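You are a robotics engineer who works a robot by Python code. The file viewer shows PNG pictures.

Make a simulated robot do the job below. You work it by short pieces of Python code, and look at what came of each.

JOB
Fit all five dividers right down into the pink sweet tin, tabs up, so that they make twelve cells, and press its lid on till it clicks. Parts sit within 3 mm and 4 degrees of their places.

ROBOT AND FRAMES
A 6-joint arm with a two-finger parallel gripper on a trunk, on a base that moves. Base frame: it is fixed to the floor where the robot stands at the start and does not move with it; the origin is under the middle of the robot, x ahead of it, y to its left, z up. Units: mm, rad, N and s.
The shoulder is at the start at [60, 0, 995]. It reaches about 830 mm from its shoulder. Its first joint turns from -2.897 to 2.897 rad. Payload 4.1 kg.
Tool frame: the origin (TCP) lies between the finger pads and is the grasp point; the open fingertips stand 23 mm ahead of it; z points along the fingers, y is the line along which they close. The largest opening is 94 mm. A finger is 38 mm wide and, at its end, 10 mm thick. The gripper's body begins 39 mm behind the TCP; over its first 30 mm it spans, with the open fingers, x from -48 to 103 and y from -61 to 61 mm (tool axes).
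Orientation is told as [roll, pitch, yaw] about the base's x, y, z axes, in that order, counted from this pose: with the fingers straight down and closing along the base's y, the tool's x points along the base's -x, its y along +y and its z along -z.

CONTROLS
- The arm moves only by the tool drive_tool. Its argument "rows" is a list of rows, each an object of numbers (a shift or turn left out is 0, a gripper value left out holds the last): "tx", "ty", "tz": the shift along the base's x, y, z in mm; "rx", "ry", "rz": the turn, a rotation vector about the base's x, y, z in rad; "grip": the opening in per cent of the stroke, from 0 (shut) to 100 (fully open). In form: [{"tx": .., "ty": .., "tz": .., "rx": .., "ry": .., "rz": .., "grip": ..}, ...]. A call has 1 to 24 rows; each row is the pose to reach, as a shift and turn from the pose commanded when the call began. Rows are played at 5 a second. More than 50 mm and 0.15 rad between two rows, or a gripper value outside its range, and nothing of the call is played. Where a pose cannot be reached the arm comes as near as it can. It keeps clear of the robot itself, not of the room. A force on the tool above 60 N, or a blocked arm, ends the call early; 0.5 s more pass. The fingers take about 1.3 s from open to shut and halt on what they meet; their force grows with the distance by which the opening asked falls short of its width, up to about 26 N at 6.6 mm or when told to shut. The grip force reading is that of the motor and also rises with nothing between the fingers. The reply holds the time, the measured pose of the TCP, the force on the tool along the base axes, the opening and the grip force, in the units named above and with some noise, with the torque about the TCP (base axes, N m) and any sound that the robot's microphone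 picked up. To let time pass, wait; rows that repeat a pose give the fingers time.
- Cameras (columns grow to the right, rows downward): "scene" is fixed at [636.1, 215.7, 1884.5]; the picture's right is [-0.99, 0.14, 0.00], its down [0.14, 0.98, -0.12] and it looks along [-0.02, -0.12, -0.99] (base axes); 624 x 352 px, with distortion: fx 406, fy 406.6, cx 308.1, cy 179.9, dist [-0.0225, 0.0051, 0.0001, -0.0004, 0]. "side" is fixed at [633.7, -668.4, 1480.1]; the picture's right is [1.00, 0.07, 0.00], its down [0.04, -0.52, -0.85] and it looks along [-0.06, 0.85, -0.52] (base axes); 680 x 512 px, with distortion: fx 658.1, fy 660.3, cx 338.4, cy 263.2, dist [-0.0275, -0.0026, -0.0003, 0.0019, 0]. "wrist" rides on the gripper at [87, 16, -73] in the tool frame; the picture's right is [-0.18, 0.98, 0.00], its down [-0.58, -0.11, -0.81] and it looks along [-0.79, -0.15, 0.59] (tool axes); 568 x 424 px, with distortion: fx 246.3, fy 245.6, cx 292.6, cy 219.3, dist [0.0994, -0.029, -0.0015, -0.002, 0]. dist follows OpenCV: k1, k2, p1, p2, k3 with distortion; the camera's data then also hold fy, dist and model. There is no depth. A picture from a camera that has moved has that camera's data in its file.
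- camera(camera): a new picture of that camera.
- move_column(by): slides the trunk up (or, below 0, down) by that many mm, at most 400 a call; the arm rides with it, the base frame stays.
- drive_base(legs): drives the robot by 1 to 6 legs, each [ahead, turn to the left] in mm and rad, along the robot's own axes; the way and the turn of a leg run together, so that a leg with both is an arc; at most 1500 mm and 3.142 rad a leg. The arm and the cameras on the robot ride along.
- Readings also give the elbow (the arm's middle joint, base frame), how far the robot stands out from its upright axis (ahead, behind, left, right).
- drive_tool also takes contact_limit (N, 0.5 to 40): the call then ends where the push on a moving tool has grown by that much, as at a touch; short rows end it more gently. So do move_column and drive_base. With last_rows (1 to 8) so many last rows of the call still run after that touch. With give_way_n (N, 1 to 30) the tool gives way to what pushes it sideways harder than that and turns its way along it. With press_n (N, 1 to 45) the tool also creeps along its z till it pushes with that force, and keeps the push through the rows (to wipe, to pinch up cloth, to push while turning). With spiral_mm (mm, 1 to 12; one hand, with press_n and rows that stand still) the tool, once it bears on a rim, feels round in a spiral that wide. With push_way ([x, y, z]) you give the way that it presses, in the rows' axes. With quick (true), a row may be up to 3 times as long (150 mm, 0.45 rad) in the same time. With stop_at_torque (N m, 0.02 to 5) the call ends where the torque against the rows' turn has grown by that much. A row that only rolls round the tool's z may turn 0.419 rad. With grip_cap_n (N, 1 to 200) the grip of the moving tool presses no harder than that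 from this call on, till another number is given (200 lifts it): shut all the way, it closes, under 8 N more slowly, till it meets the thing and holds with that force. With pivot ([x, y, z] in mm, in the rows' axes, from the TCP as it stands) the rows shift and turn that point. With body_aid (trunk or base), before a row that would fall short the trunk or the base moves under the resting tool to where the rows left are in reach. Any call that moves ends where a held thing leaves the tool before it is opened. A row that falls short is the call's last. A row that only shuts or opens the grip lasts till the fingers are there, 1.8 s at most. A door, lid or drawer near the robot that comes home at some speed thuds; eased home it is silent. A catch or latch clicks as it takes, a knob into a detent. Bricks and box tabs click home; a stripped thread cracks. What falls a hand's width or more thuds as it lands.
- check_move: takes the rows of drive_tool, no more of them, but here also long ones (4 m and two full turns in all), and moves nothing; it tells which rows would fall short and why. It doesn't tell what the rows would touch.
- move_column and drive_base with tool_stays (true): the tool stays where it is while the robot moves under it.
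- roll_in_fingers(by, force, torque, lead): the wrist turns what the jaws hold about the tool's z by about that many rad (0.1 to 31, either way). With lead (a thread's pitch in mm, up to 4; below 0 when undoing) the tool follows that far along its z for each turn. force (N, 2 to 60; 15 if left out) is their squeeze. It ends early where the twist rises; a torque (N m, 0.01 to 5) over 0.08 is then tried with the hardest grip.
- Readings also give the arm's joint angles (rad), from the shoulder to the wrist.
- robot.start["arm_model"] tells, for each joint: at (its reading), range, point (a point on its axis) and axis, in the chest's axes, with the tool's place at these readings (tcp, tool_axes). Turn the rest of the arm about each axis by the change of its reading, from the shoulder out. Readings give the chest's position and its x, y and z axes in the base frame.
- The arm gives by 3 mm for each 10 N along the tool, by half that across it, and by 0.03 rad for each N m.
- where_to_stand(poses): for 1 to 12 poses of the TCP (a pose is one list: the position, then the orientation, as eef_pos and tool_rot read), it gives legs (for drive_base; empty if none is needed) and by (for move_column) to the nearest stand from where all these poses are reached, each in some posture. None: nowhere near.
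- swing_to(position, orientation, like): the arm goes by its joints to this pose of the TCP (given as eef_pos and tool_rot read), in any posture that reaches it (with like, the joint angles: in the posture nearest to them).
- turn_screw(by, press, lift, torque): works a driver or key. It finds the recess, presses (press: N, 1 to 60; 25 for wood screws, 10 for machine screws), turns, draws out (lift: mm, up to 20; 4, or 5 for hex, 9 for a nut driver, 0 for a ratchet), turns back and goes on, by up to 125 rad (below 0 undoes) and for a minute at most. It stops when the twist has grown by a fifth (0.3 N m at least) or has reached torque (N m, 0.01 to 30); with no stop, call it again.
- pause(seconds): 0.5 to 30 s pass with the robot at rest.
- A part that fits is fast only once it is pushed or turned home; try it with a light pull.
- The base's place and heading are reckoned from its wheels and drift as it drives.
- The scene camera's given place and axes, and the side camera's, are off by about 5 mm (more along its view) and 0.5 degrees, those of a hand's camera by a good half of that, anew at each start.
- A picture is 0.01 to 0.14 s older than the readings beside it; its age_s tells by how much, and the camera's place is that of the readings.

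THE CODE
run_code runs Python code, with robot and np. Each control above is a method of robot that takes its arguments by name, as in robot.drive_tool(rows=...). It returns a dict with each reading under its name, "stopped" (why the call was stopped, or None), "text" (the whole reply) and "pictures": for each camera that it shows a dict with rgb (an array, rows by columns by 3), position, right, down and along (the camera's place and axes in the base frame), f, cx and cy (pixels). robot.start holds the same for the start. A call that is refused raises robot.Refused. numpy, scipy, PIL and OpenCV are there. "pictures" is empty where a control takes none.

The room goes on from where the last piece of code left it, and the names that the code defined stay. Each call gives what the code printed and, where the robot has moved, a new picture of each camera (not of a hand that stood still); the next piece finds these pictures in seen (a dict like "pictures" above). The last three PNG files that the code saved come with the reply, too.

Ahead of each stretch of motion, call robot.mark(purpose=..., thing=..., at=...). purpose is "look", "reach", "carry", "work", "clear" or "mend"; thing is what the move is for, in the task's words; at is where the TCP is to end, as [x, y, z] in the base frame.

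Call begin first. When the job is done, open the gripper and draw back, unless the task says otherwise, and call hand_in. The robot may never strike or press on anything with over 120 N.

Request:
begin()

```text
The code runs in /workdir/runs/start0.
t: 0.0
eef_pos: [419.1, -96.5, 1173.2]
tool_rot: [0.0, -0.002, 0.0]
force: [1.2, -0.2, 0.9]
ft_torque: [-0.03, -0.01, 0.0]
gripper_width: 93.9
gripper_force: 0.1
joint angles: [0.264, -0.002, 0.0, 1.553, 0.0, 1.59, -0.264]
elbow: [94.4, -8.0, 1305.5]
trunk travel left (down, up): [-425.0, 165.0]
robot x, y, heading: [-2.2, -1.0, -0.0]
stands out: [467.0, 255.0, 276.0, 268.0]
chest position: [-0.5, -0.4, 995.4]
chest axes: [[1.0, 0.0, 0.0], [0.0, 1.0, 0.0], [0.0, 0.0, 1.0]]
at 0 s; pictures: scene, wrist, side
```

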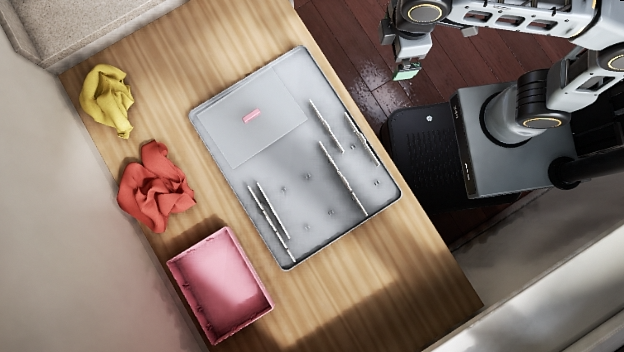

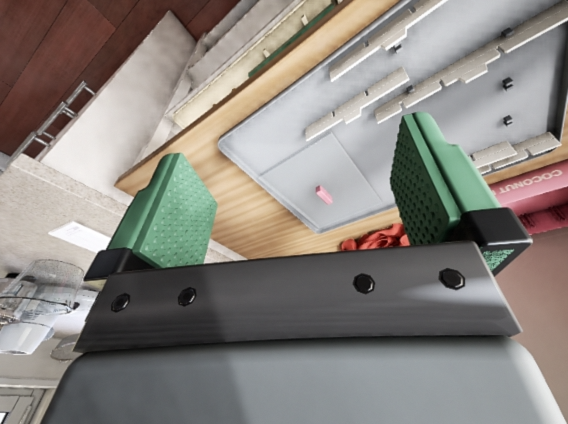

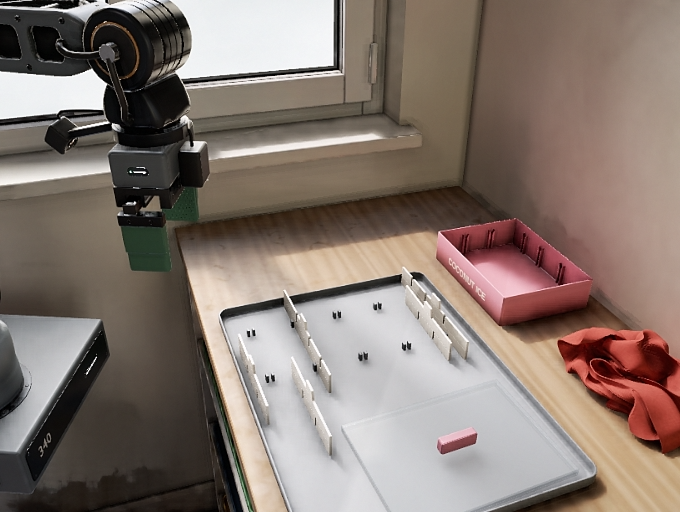

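```python
import numpy as np, cv2
from PIL import Image
st=robot.start
print({k:v for k,v in st.items() if k not in('pictures',)})
P=st['pictures']
for k,v in P.items():
    print(k,{a:(b if a!='rgb' else b.shape) for a,b in v.items()})
def crop(img,x0,y0,x1,y1,s,name):
    im=Image.fromarray(img[y0:y1,x0:x1]).resize(((x1-x0)*s,(y1-y0)*s),Image.BICUBIC); im.save(name)
crop(P['scene']['rgb'],150,30,420,352,4,'a.png')
crop(P['side']['rgb'],200,200,620,512,3,'b.png')
crop(P['wrist']['rgb'],200,0,568,260,4,'c.png')
```

```text
{'stopped': None, 'text': 't: 0.0\neef_pos: [419.1, -96.5, 1173.2]\ntool_rot: [0.0, -0.002, 0.0]\nforce: [1.2, -0.2, 0.9]\nft_torque: [-0.03, -0.01, 0.0]\ngripper_width: 93.9\ngripper_force: 0.1\njoint angles: [0.264, -0.002, 0.0, 1.553, 0.0, 1.59, -0.264]\nelbow: [94.4, -8.0, 1305.5]\ntrunk travel left (down, up): [-425.0, 165.0]\nrobot x, y, heading: [-2.2, -1.0, -0.0]\nstands out: [467.0, 255.0, 276.0, 268.0]\nchest position: [-0.5, -0.4, 995.4]\nchest axes: [[1.0, 0.0, 0.0], [0.0, 1.0, 0.0], [0.0, 0.0, 1.0]]', 't': 0.0, 'eef_pos': [419.1, -96.5, 1173.2], 'tool_rot': [0.0, -0.002, 0.0], 'force': [1.2, -0.2, 0.9], 'ft_torque': [-0.03, -0.01, 0.0], 'gripper_width': 93.9, 'gripper_force': 0.1, 'joint angles': [0.264, -0.002, 0.0, 1.553, 0.0, 1.59, -0.264], 'elbow': [94.4, -8.0, 1305.5], 'trunk travel left (down, up)': [-425.0, 165.0], 'robot x, y, heading': [-2.2, -1.0, -0.0], 'stands out': [467.0, 255.0, 276.0, 268.0], 'chest position': [-0.5, -0.4, 995.4], 'chest axes': [[1.0, 0.0, 0.0], [0.0, 1.0, 0.0], [0.0, 0.0, 1.0]], 'arm_model': {'at': [0.26372, -0.00157, 0.0, 1.55282, -0.00017, 1.59034, -0.26372], 'range': [[-2.86234, 2.86234], [-1.46608, 2.05949], [0.0, 0.0], [0.03491, 2.56563], [-2.86234, 2.86234], [-2.00713, 2.00713], [-3.00197, 3.00197]],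 'point': [[60.0, 0.0, -160.8], [60.0, 0.0, 0.1], [59.9, 0.0, 93.7], [94.5, -9.4, 312.3], [197.9, -37.3, 350.6], [419.0, -97.0, 355.1], [419.0, -97.0, 285.1]], 'axis': [[0.0, 0.0, -1.0], [0.2608, 0.9654, 0.0], [0.0, 0.0, 0.0], [0.2608, 0.9654, 0.0], [0.9652, -0.2607, 0.0196], [0.2608, 0.9654, -0.0001], [-0.0001, -0.0001, -1.0]], 'slides': [False, False, False, False, False, False, False], 'tcp': [419.0, -97.0, 178.1], 'tool_axes': [[-1.0, 0.0, 0.0001], [0.0, 1.0, -0.0001], [-0.0001, -0.0001, -1.0]]}}
scene {'position': array([ 636.1,  215.7, 1884.5]), 'right': array([-0.9898,  0.1426,  0.    ]), 'down': array([ 0.1415,  0.9821, -0.1242]), 'along': array([-0.0177, -0.1229, -0.9923]), 'f': 406.0, 'cx': 308.1, 'cy': 179.9, 'fy': 406.6, 'dist': array([-0.0225,  0.0051,  0.0001, -0.0004,  0.    ]), 'model': 'radial', 'age_s': 0.054, 'rgb': (352, 624, 3)}
wrist {'position': array([ 332. ,  -80.3, 1246. ]), 'right': array([1.836e-01, 9.830e-01, 4.000e-04]), 'down': array([ 0.5812, -0.1089,  0.8065]), 'along': array([ 0.7928, -0.1479, -0.5913]), 'f': 246.3, 'cx': 292.6, 'cy': 219.3, 'fy': 245.6, 'dist': array([ 0.0994, -0.029 , -0.0015, -0.002 ,  0.    ]), 'model': 'radial', 'age_s': 0.031, 'rgb': (424, 568, 3)}
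side {'position': array([ 633.7, -668.4, 1480.1]), 'right': array([0.9975, 0.0705, 0.    ]), 'down': array([ 0.0368, -0.521 , -0.8528]), 'along': array([-0.0601,  0.8506, -0.5223]), 'f': 658.1, 'cx': 338.4, 'cy': 263.2, 'fy': 660.3, 'dist': array([-0.0275, -0.0026, -0.0003,  0.0019,  0.    ]), 'model': 'radial', 'age_s': 0.088, 'rgb': (512, 680, 3)}
at 0 s; pictures: a.png, b.png, c.png
```

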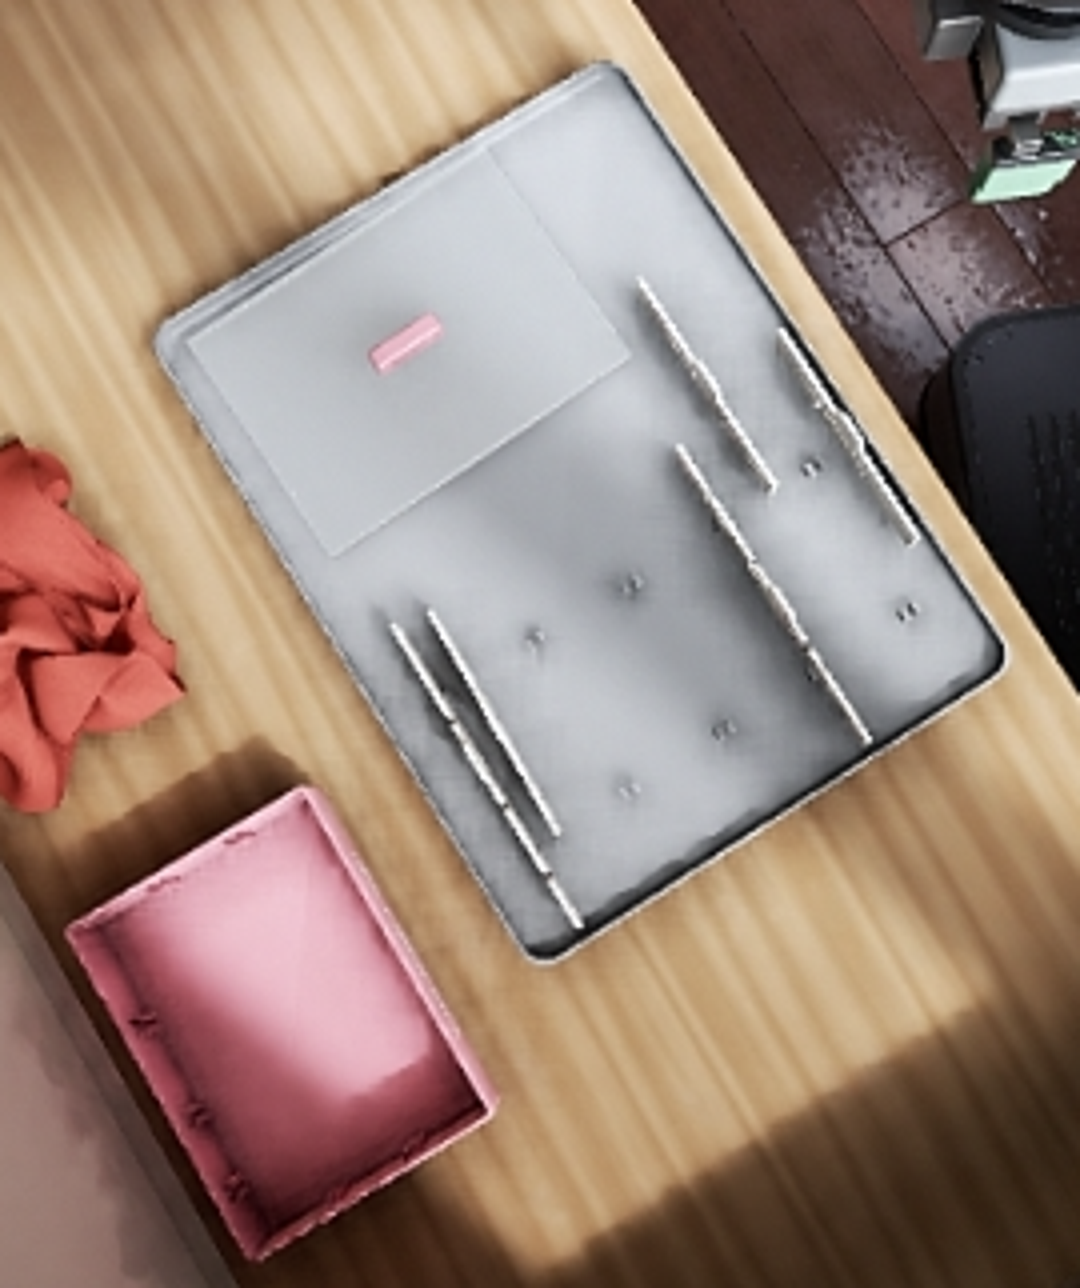

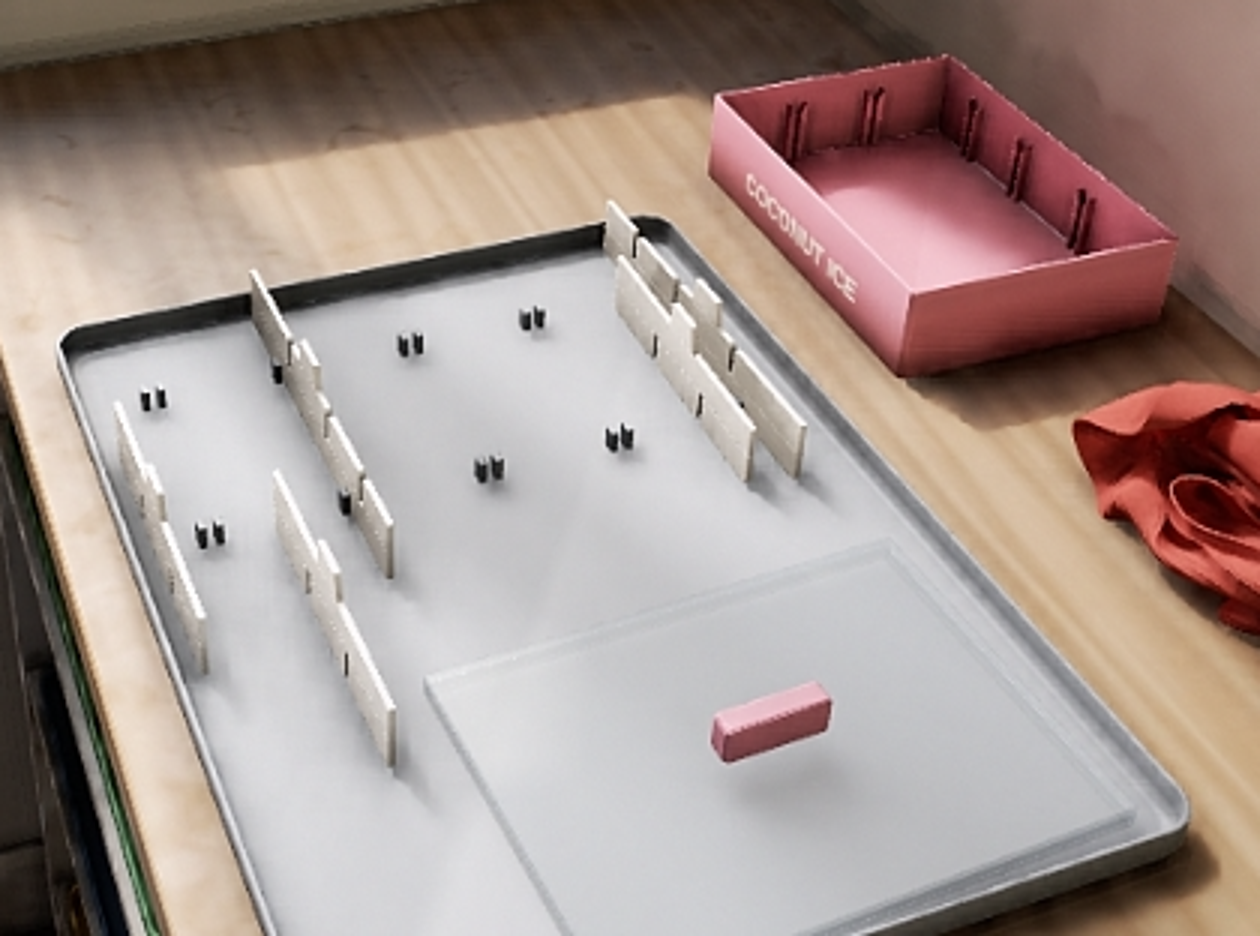

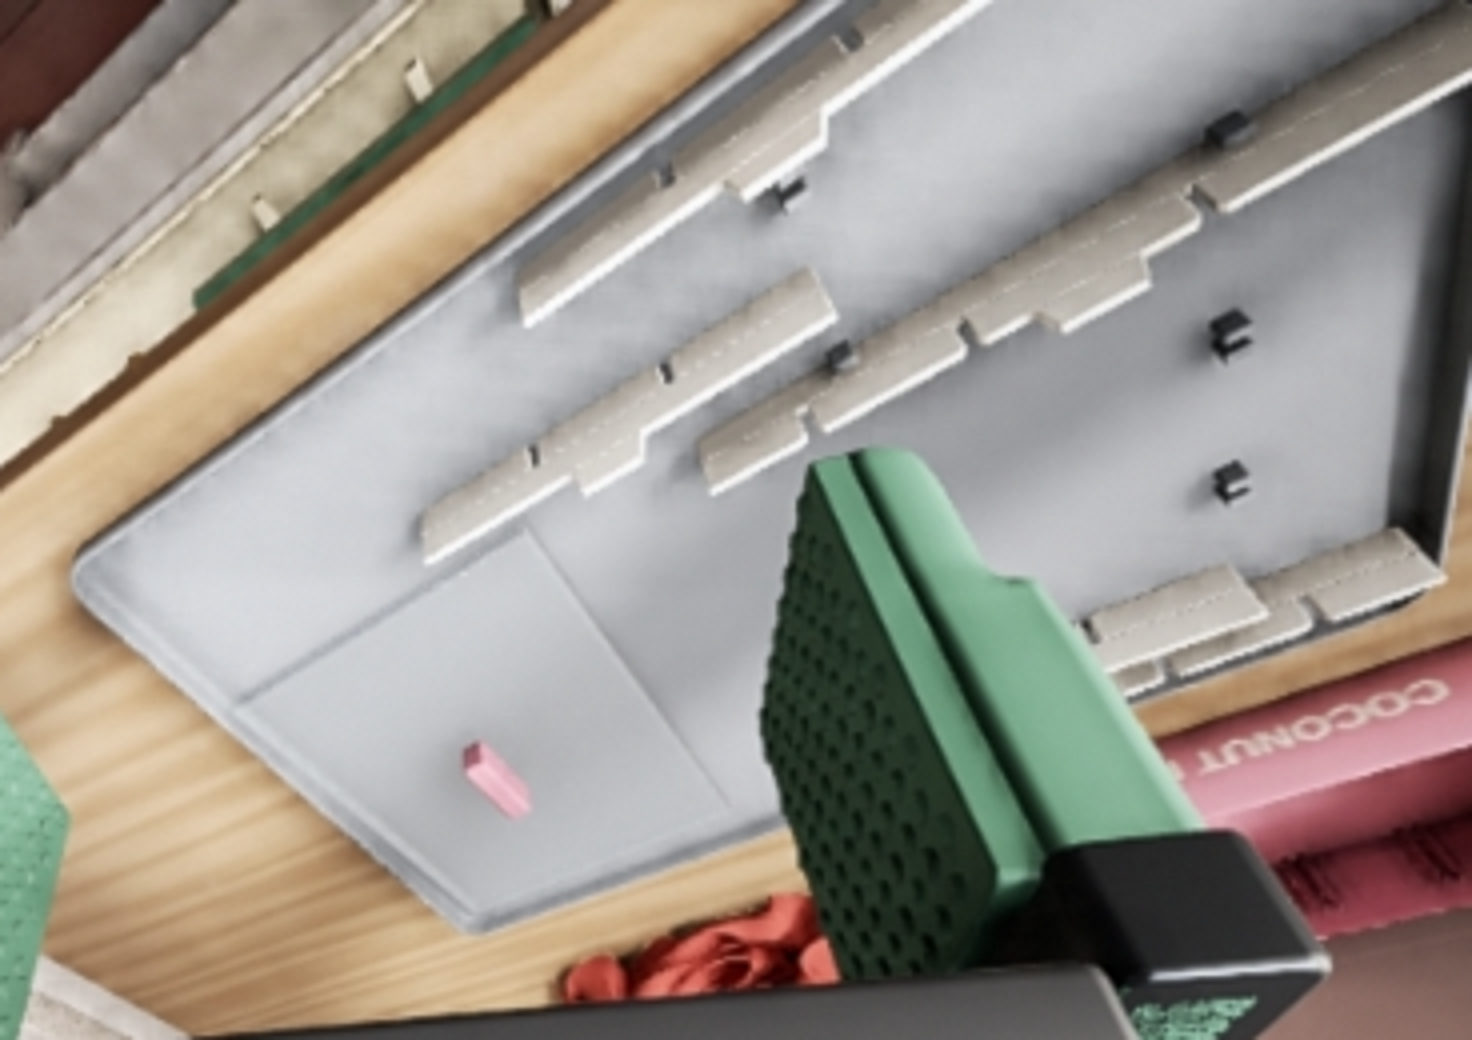

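```python
def grab(cam,n=6):
    acc=None
    for i in range(n):
        r=robot.camera(camera=cam); p=r['pictures'][cam]
        acc=p['rgb'].astype(float) if acc is None else acc+p['rgb']
    q=dict(p); q['rgb']=np.clip(acc/n+0.5,0,255).astype(np.uint8); q['t']=r.get('t'); return q
C0={k:grab(k,8) for k in ['scene','side','wrist']}
print([C0[k]['t'] for k in C0])
def KR(c):
    K=np.array([[c['f'],0,c['cx']],[0,c['fy'],c['cy']],[0,0,1.]])
    R=np.array([c['right'],c['down'],c['along']],float)
    u,s,vt=np.linalg.svd(R); R=u@vt
    return K,R,np.array(c['position'],float),np.array(c['dist'],float)
def proj(c,X):
    K,R,p,d=KR(c); X=np.atleast_2d(np.array(X,float))
    Y=(X-p)@R.T; x=Y[:,0]/Y[:,2]; y=Y[:,1]/Y[:,2]; r2=x*x+y*y
    k=1+d[0]*r2+d[1]*r2**2+d[4]*r2**3
    xd=x*k+2*d[2]*x*y+d[3]*(r2+2*x*x); yd=y*k+d[2]*(r2+2*y*y)+2*d[3]*x*y
    return np.c_[K[0,0]*xd+K[0,2],K[1,1]*yd+K[1,2]]
def ray(c,uv):
    K,R,p,d=KR(c)
    n=cv2.undistortPointsIter(np.array(uv,float).reshape(-1,1,2),K,d,None,None,(3,100,1e-10)).reshape(-1,2)
    v=np.c_[n,np.ones(len(n))]@R
    return p,v/np.linalg.norm(v,axis=1)[:,None]
def onz(c,uv,z):
    p,v=ray(c,uv); return p+v*((z-p[2])/v[:,2])[:,None]
def tri(obs):
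    A=np.zeros((3,3));b=np.zeros(3)
    for c,uv in obs:
        p,v=ray(c,[uv]);v=v[0];M=np.eye(3)-np.outer(v,v);A+=M;b+=M@p
    X=np.linalg.solve(A,b)
    return X,[np.round(proj(c,X)[0]-uv,1).tolist() for c,uv in obs]
from PIL import ImageDraw
def zoom(c,x0,y0,x1,y1,s,name,pts=None,lines=None,grid=10,gain=None):
    img=c['rgb'] if isinstance(c,dict) else c
    sub=img[y0:y1,x0:x1]
    if gain is not None:
        sub=np.clip((sub.astype(float)-gain[0])*255/(gain[1]-gain[0]),0,255).astype(np.uint8)
    im=Image.fromarray(sub).resize(((x1-x0)*s,(y1-y0)*s),Image.BICUBIC)
    d=ImageDraw.Draw(im)
    f=lambda u,v:((u-x0+.5)*s,(v-y0+.5)*s)
    if grid:
        for u in range((x0//grid+1)*grid,x1,grid):
            a=f(u,y0)[0]; d.line([a,0,a,8],fill=(255,255,0)); d.text((a+2,8),str(u),fill=(255,0,0))
        for v in range((y0//grid+1)*grid,y1,grid):
            a=f(x0,v)[1]; d.line([0,a,8,a],fill=(255,255,0)); d.text((10,a-5),str(v),fill=(255,0,0))
    if pts is not None:
        for u,v in pts:
            a,b=f(u,v); d.ellipse([a-2,b-2,a+2,b+2],outline=(0,255,255))
    if lines is not None:
        for L in lines:
            d.line([f(u,v) for u,v in L],fill=(0,200,255),width=1)
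    im.save(name)
zoom(C0['side'],220,270,360,470,7,'a.png')
zoom(C0['side'],380,250,490,380,10,'b.png')
zoom(C0['side'],425,205,605,335,8,'c.png')
```

```text
[None, None, None]
at 0 s; pictures: a.png, b.png, c.png
```

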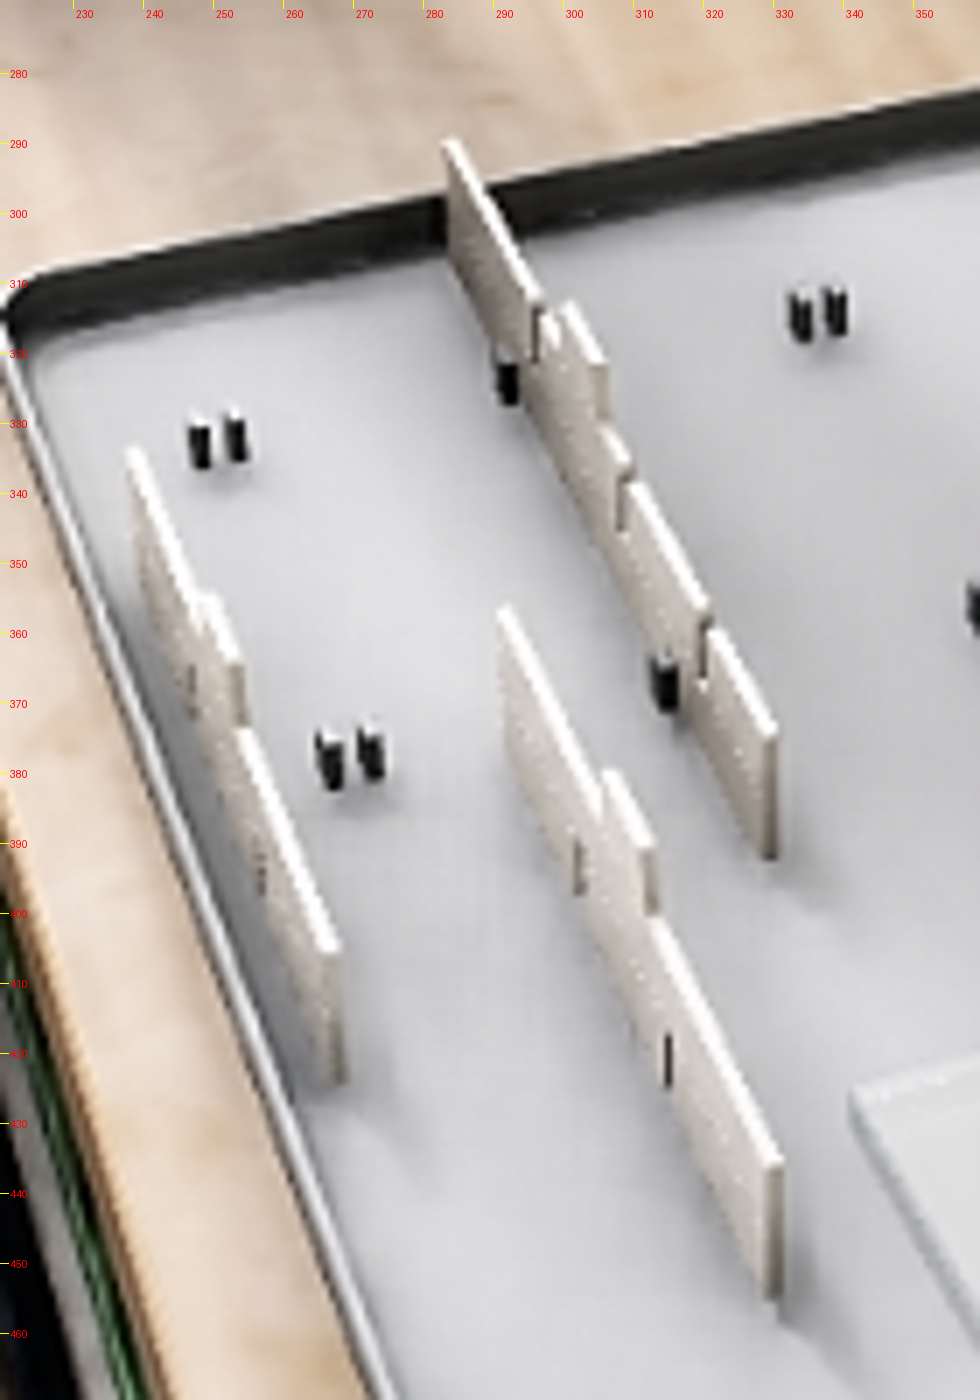

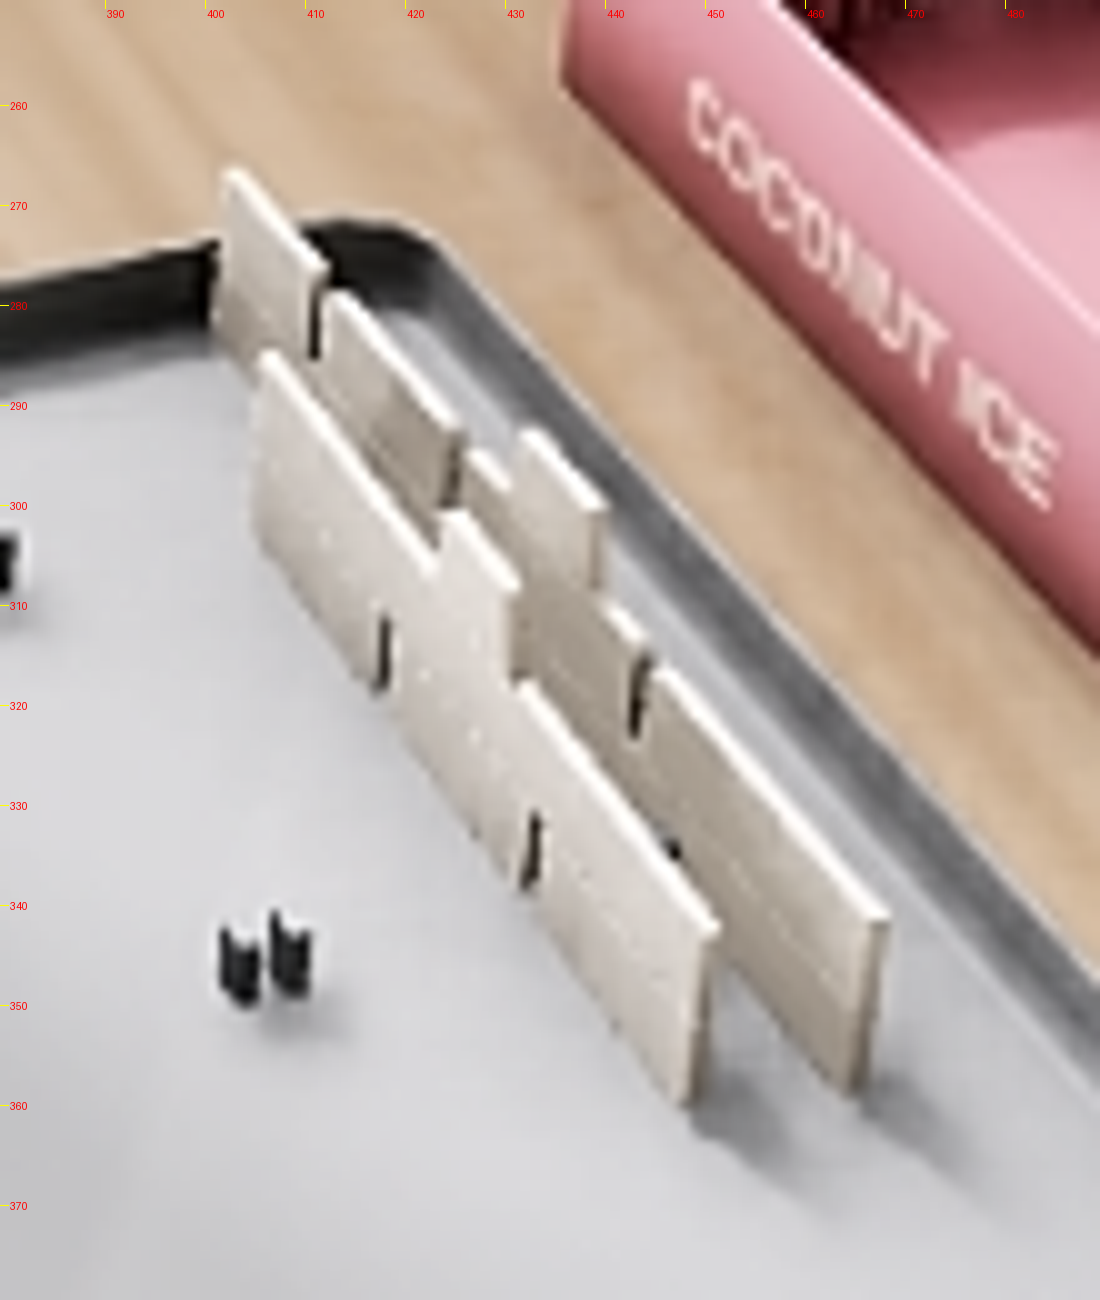

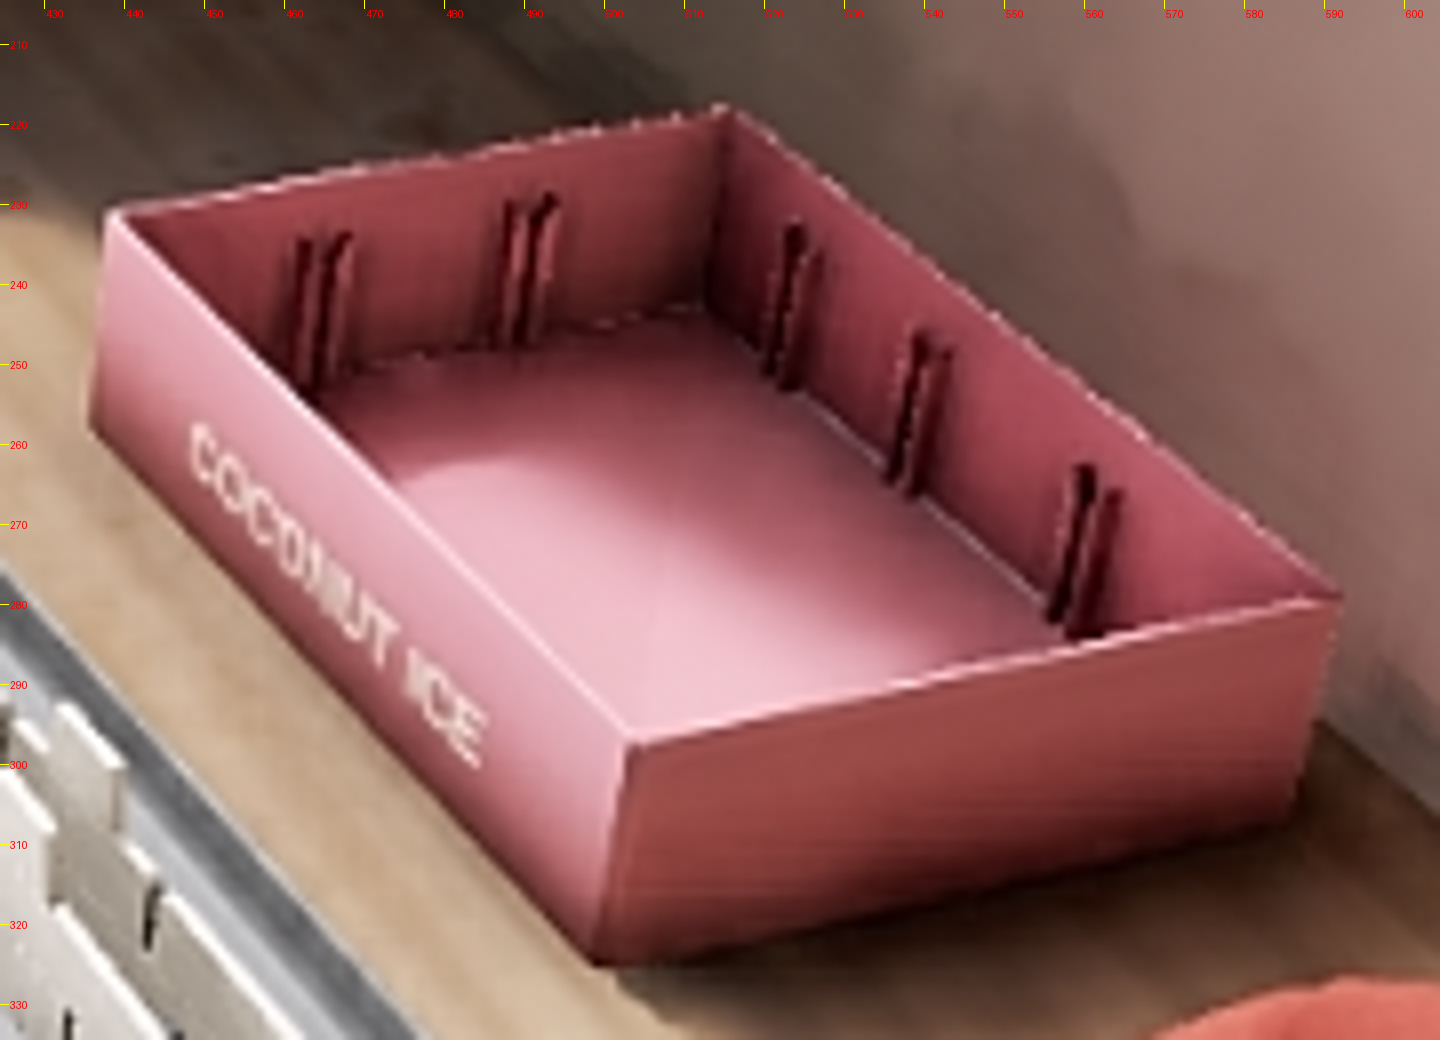

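```python
zoom(C0['scene'],300,85,400,225,10,'a.png')
zoom(C0['scene'],230,165,330,280,11,'b.png')
zoom(C0['scene'],158,218,282,352,10,'c.png')
```

```text
at 0 s; pictures: a.png, b.png, c.png
```

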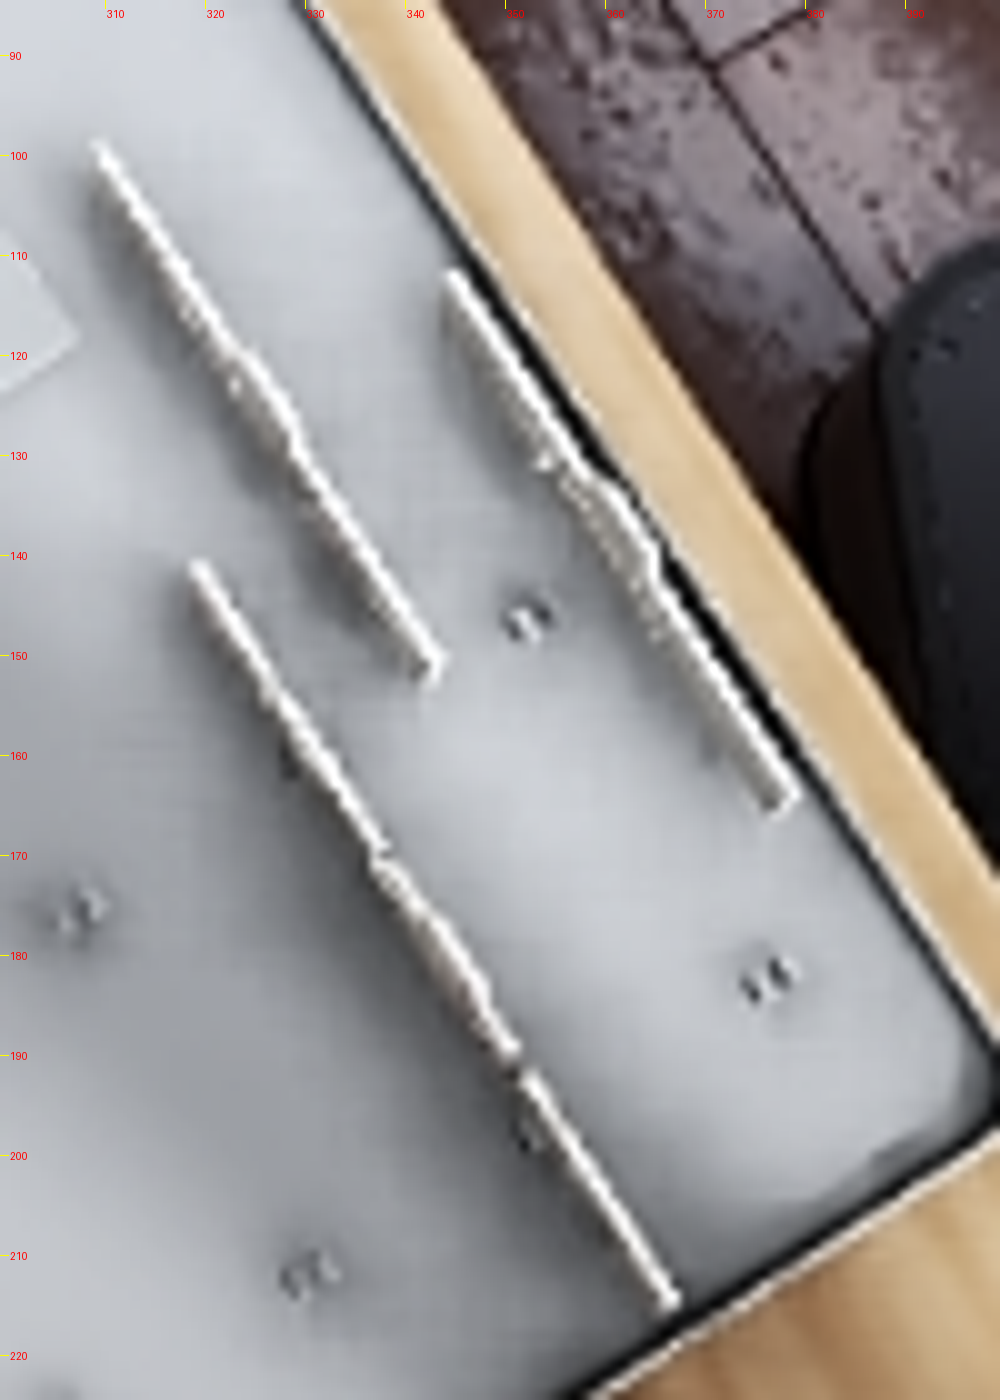

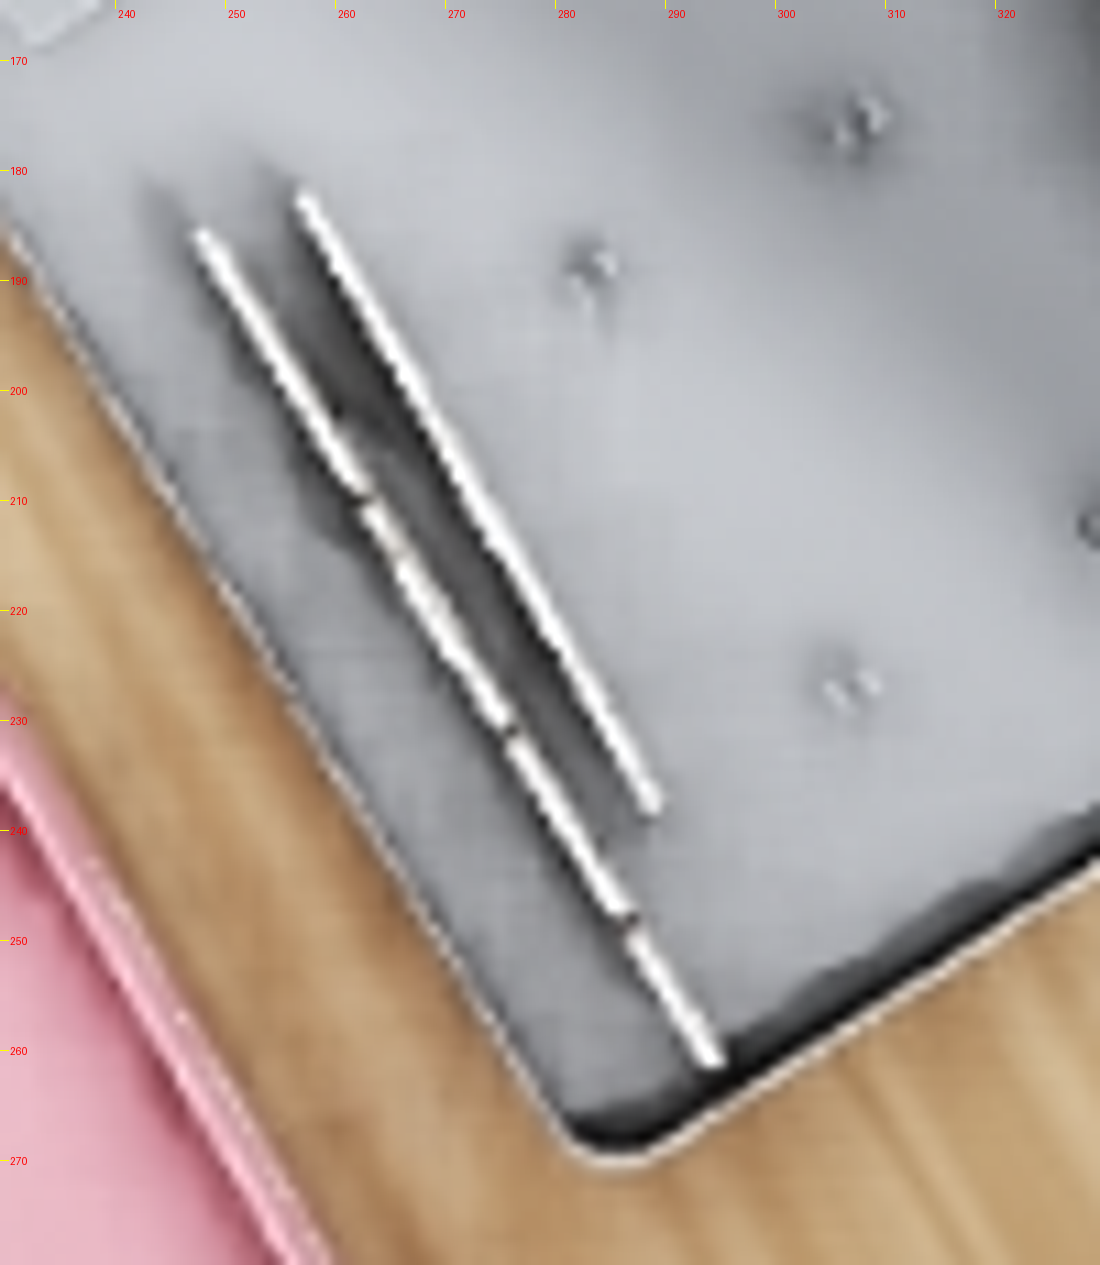

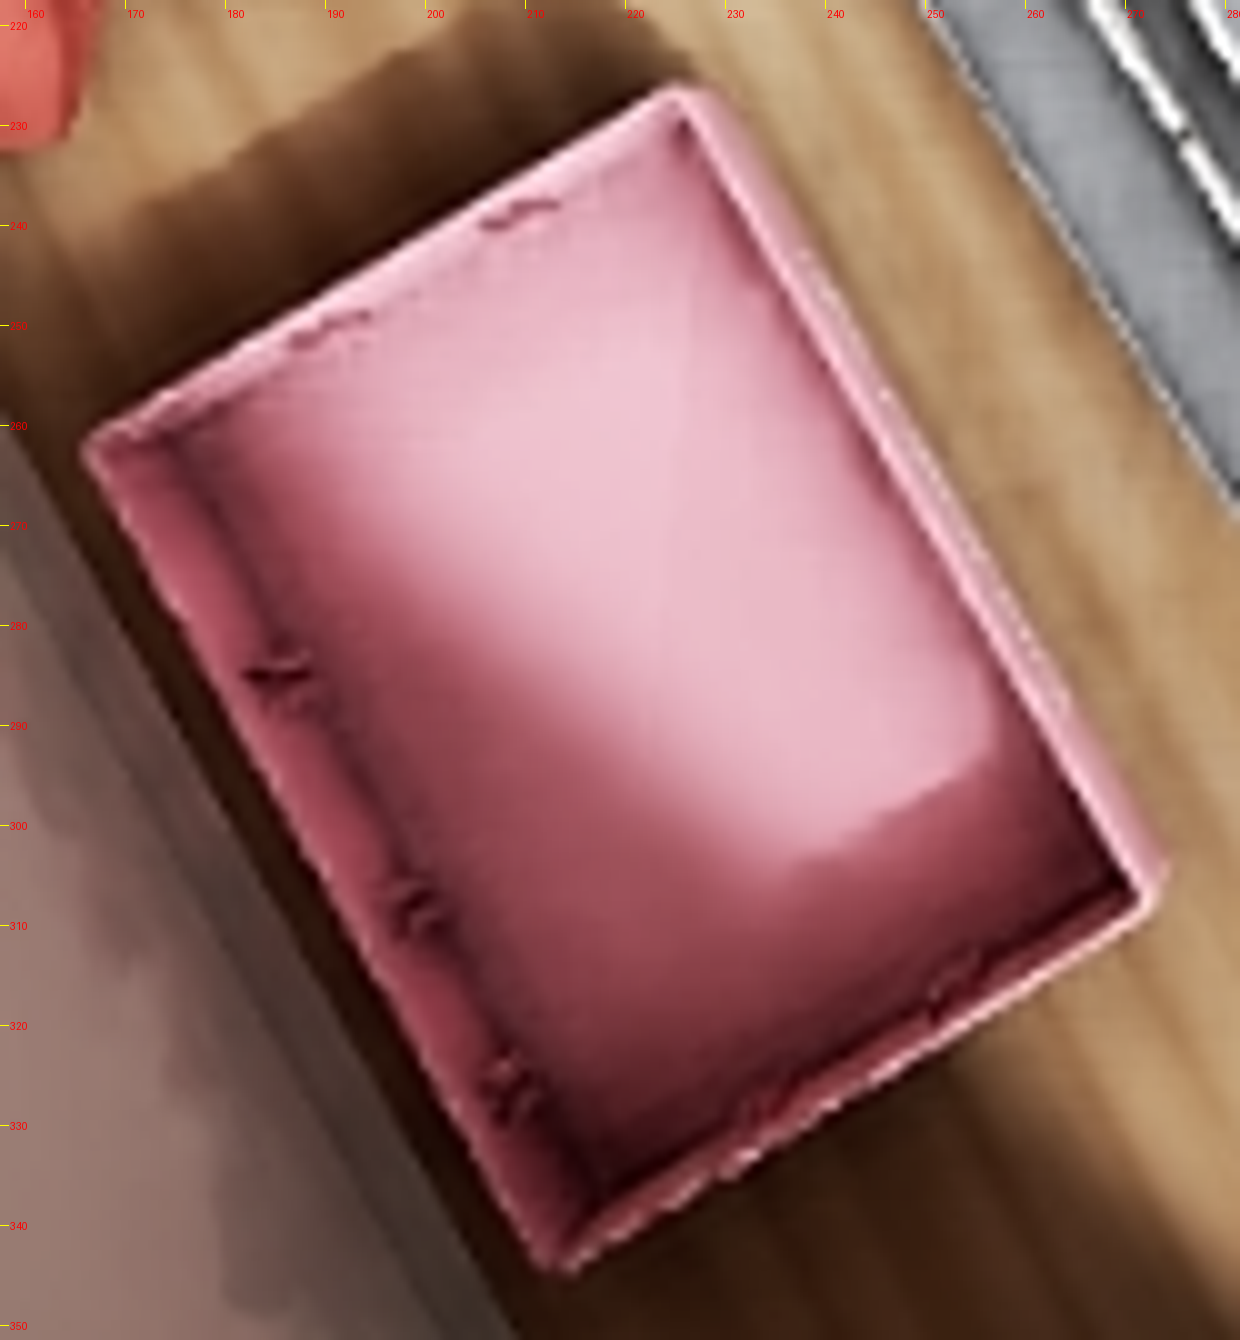

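```python
np.set_printoptions(precision=2,suppress=True,linewidth=150)
sc,sd,wr=C0['scene'],C0['side'],C0['wrist']
F={'L1far':((367,214.8),(283.8,289.9)),'L1near':((319,140.7),(329.5,374.5)),
'S1far':((379,164.3),(238.8,334.1)),'S1near':((344.5,111.5),(267.1,405.2)),
'S2far':((343.5,151.3),(291.6,356.6)),'S2near':((309.2,98.8),(330.2,435.6)),
'L2far':((294.6,261.3),(402.8,266.7)),'L2near':((247.7,185.4),(467.3,341.5)),
'S3far':((289.2,238.1),(406.5,285)),'S3near':((257,182),(450.7,342.5)),
'Tfl':((272.5,308.3),(438.3,231)),'Tfr':((212.8,345.3),(515.1,217.6)),'Tnr':((165.7,262.3),(592.3,279.1)),'Tnl':((225.2,226),(503.3,297.6)),
'peg1':((376.2,182.3),(250.5,331)),'peg2':((352.3,146.5),(269.3,376)),'peg3':((330.3,211.7),(336,313)),'peg4':((307.5,175.6),(363,354)),'peg5':((307,227),(377,304)),'peg6':((283,189),(405.5,344))}
X={}
for k,(a,b) in F.items():
    X[k],e=tri([(sc,a),(sd,b)]); print(k,X[k],e, proj(wr,X[k]))
for k in ['L1','L2','S1','S2','S3']:
    d=X[k+'far']-X[k+'near']; print(k,np.linalg.norm(d),np.degrees(np.arctan2(d[1],d[0])),(X[k+'far']+X[k+'near'])/2)
for a,b in [('Tfl','Tnl'),('Tfr','Tnr'),('Tfr','Tfl'),('Tnr','Tnl')]:
    d=X[a]-X[b]; print(a,b,np.linalg.norm(d),np.degrees(np.arctan2(d[1],d[0])))
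def vert(c,uv,xy):
    p,v=ray(c,[uv]);v=v[0]; t=np.dot(xy[:2]-p[:2],v[:2])/np.dot(v[:2],v[:2]); return p+t*v
for k,uv in [('L1near',(329.5,392.4)),('S1near',(267.6,424.2)),('S2near',(329.9,454.9)),('L2near',(464.5,359)),('S3near',(448.3,360.3)),('Tnl',(499.5,325.4))]:
    print(k,vert(sd,uv,X[k]))
zoom(wr,290,0,568,200,5,'a.png',pts=proj(wr,list(X.values())))
```

```text
L1far [486.82 197.94 894.29] [[0.8, -0.2], [1.2, 0.1]] [[569.86  12.9 ]]
L1near [576.08  -0.05 895.56] [[0.6, -0.1], [1.2, 0.1]] [[372.53 122.63]]
S1far [437.6   79.38 894.15] [[0.7, -0.2], [1.2, 0.2]] [[466.56 -18.  ]]
S1near [502.25 -64.64 896.55] [[0.5, -0.1], [1.0, 0.1]] [[327.22  81.63]]
S2far [520.13  34.78 894.16] [[0.5, -0.1], [0.8, 0.1]] [[403.63  78.52]]
S2near [ 585.36 -109.76  896.36] [[0.4, -0.1], [0.9, 0.1]] [[303.08 140.01]]
L2far [677.08 283.05 893.73] [[0.6, -0.1], [0.9, 0.0]] [[550.67 143.41]]
L2near [765.99  85.47 894.55] [[0.4, -0.0], [0.8, -0.0]] [[407.9  195.84]]
S3far [682.33 226.6  894.16] [[0.6, -0.1], [0.9, 0.0]] [[508.32 152.14]]
S3near [742.12  80.5  895.35] [[0.5, -0.0], [0.8, -0.0]] [[407.61 188.73]]
Tfl [741.64 381.23 911.24] [[0.9, -0.1], [1.1, -0.0]] [[600.84 170.93]]
Tfr [888.54 444.22 911.26] [[1.2, -0.1], [1.4, -0.2]] [[582.79 217.15]]
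Tnr [978.56 241.4  909.63] [[0.8, -0.0], [1.1, -0.2]] [[459.37 245.74]]
Tnl [828.3  176.61 910.96] [[0.8, -0.0], [1.3, -0.1]] [[450.09 214.7 ]]
peg1 [446.3  120.14 869.1 ] [[1.0, -0.3], [1.7, 0.2]] [[496.54 -24.14]]
peg2 [491.4   20.91 869.02] [[1.1, -0.3], [2.0, 0.2]] [[391.71  47.68]]
peg3 [572.32 176.81 868.69] [[0.9, -0.2], [1.4, 0.1]] [[499.14  85.  ]]
peg4 [617.31  78.82 868.59] [[0.2, -0.0], [0.4, 0.0]] [[417.   126.36]]
peg5 [635.94 206.11 868.81] [[0.6, -0.1], [1.0, 0.0]] [[500.6 121.2]]
peg6 [681.08 103.94 870.62] [[1.0, -0.1], [1.7, 0.0]] [[424.13 154.92]]
L1 217.18703085400998 114.26710084251498 [531.45  98.94 894.92]
L2 216.6682107309953 114.22510223465437 [721.54 184.26 894.14]
S1 157.88536970186541 114.1769346230855 [469.92   7.37 895.35]
S2 158.5924251445767 114.29145299855533 [552.74 -37.49 895.26]
S3 157.86681386322894 112.258758364 [712.22 153.55 894.75]
Tfl Tnl 222.2173055573294 112.95328690765486
Tfr Tnr 221.90402024121738 113.93424287124294
Tfr Tfl 159.8329708562743 23.209853155204076
Tnr Tnl 163.63918319796113 23.32701414259271
L1near [574.28  -0.21 863.96]
S1near [499.82 -65.18 864.14]
S2near [ 583.72 -109.91  863.62]
L2near [764.21  85.77 862.06]
S3near [740.42  80.74 862.45]
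Tnl [827.43 176.81 857.9 ]
at 0 s; pictures: a.png
```

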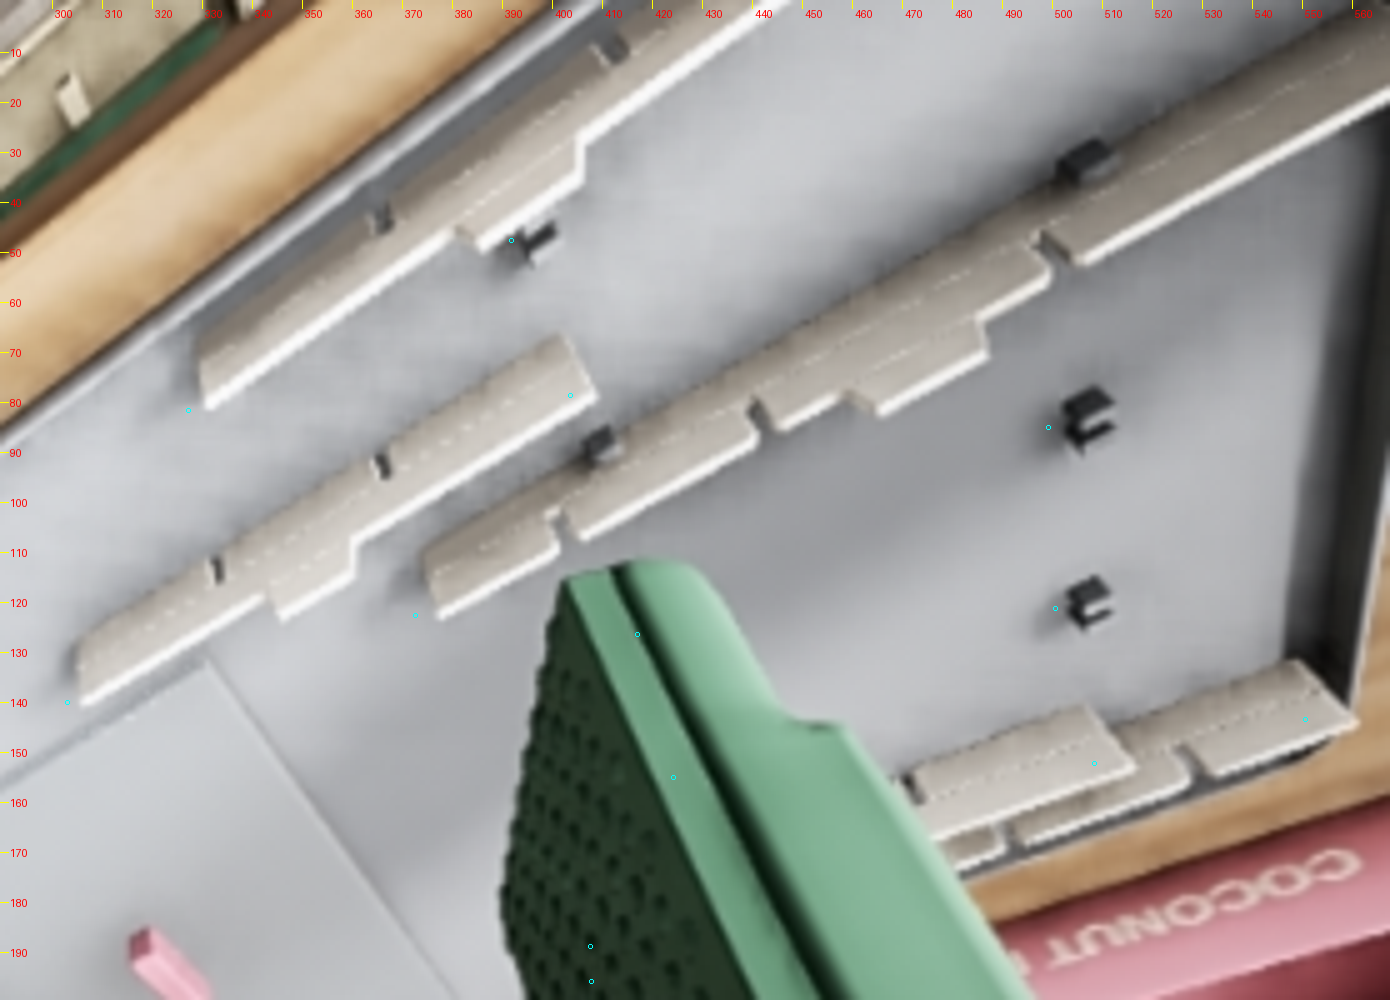

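```python
print('counter edge',onz(sc,[(293,8),(343,85),(400,172),(484,305)],858))
print('counter back',onz(sc,[(58,75),(158,260),(209,351)],858))
print('counter end',onz(sc,[(484,305),(423,351)],858), onz(sd,[(175,228),(462,186)],858))
for z in (0,150,250,300): print('base',z,onz(sc,[(380,130),(388,113),(440,102),(470,208)],z).tolist())
print('platform',tri([(sc,(457,88)),(sd,(33,470))]),tri([(sc,(478,198)),(sd,(102,320))]))
a=np.radians(24)
for poses in ([[859,311,920,0,0,a-np.pi/2]],[[859,311,920,0,0,a]],[[859,311,920,0,0,a],[470,7,920,0,0,a+np.pi/2],[750,-10,900,0,0,a]]):
    try: print(robot.where_to_stand(poses=poses))
    except Exception as e: print(e)
zoom(sc,360,0,624,352,4,'a.png',grid=20,gain=(0,160))
zoom(sd,0,0,340,512,3,'b.png',grid=20,gain=(0,200))
```

```text
counter edge [[ 591.44 -379.87  858.  ]
 [ 491.15 -146.85  858.  ]
 [ 382.21  101.94  858.  ]
 [ 232.2   458.04  858.  ]]
counter back [[1235.31 -283.85  858.  ]
 [1017.1   234.2   858.  ]
 [ 915.91  468.58  858.  ]]
counter end [[232.2  458.04 858.  ]
 [400.66 543.15 858.  ]] [[228.46 455.04 858.  ]
 [814.7  693.15 858.  ]]
base 0 [[229.87148185121112, -205.38489061817052, 0.0], [178.13543095511386, -282.02905326582135, 0.0], [-79.30881824244682, -300.465961885381, 0.0], [-124.92611523929224, 220.0385438380969, 0.0]]
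base 150 [[262.2059354051078, -171.86791869313703, 150.0], [214.58790394886972, -242.4114581531266, 150.0], [-22.36463000346191, -259.3808495039497, 150.0], [-64.3509402401445, 219.69321002238212, 150.0]]
base 250 [[283.7622377743723, -149.52327074311472, 250.0], [238.88955261137363, -215.9997280779968, 250.0], [15.59816215586136, -231.99077458299558, 250.0], [-23.967490240712777, 219.46298747857224, 250.0]]
base 300 [[294.54038895900453, -138.3509467681036, 300.0], [251.04037694262558, -202.79386304043186, 300.0], [34.579558235522995, -218.29573712251846, 300.0], [-3.7757652409968614, 219.3478762066673, 300.0]]
platform (array([ 181.64, -110.15,  804.16]), [[-3.3, 1.5], [-7.3, -1.6]]) (array([175.85, 194.58, 819.72]), [[1.5, -0.5], [2.3, 0.6]])
{'stopped': None, 'text': 'legs: None\nby: None', 'legs': None, 'by': None, 'pictures': {}}
{'stopped': None, 'text': 'legs: None\nby: None', 'legs': None, 'by': None, 'pictures': {}}
{'stopped': None, 'text': 'legs: None\nby: None', 'legs': None, 'by': None, 'pictures': {}}
at 0 s; pictures: scene, wrist, side, a.png, b.png
```

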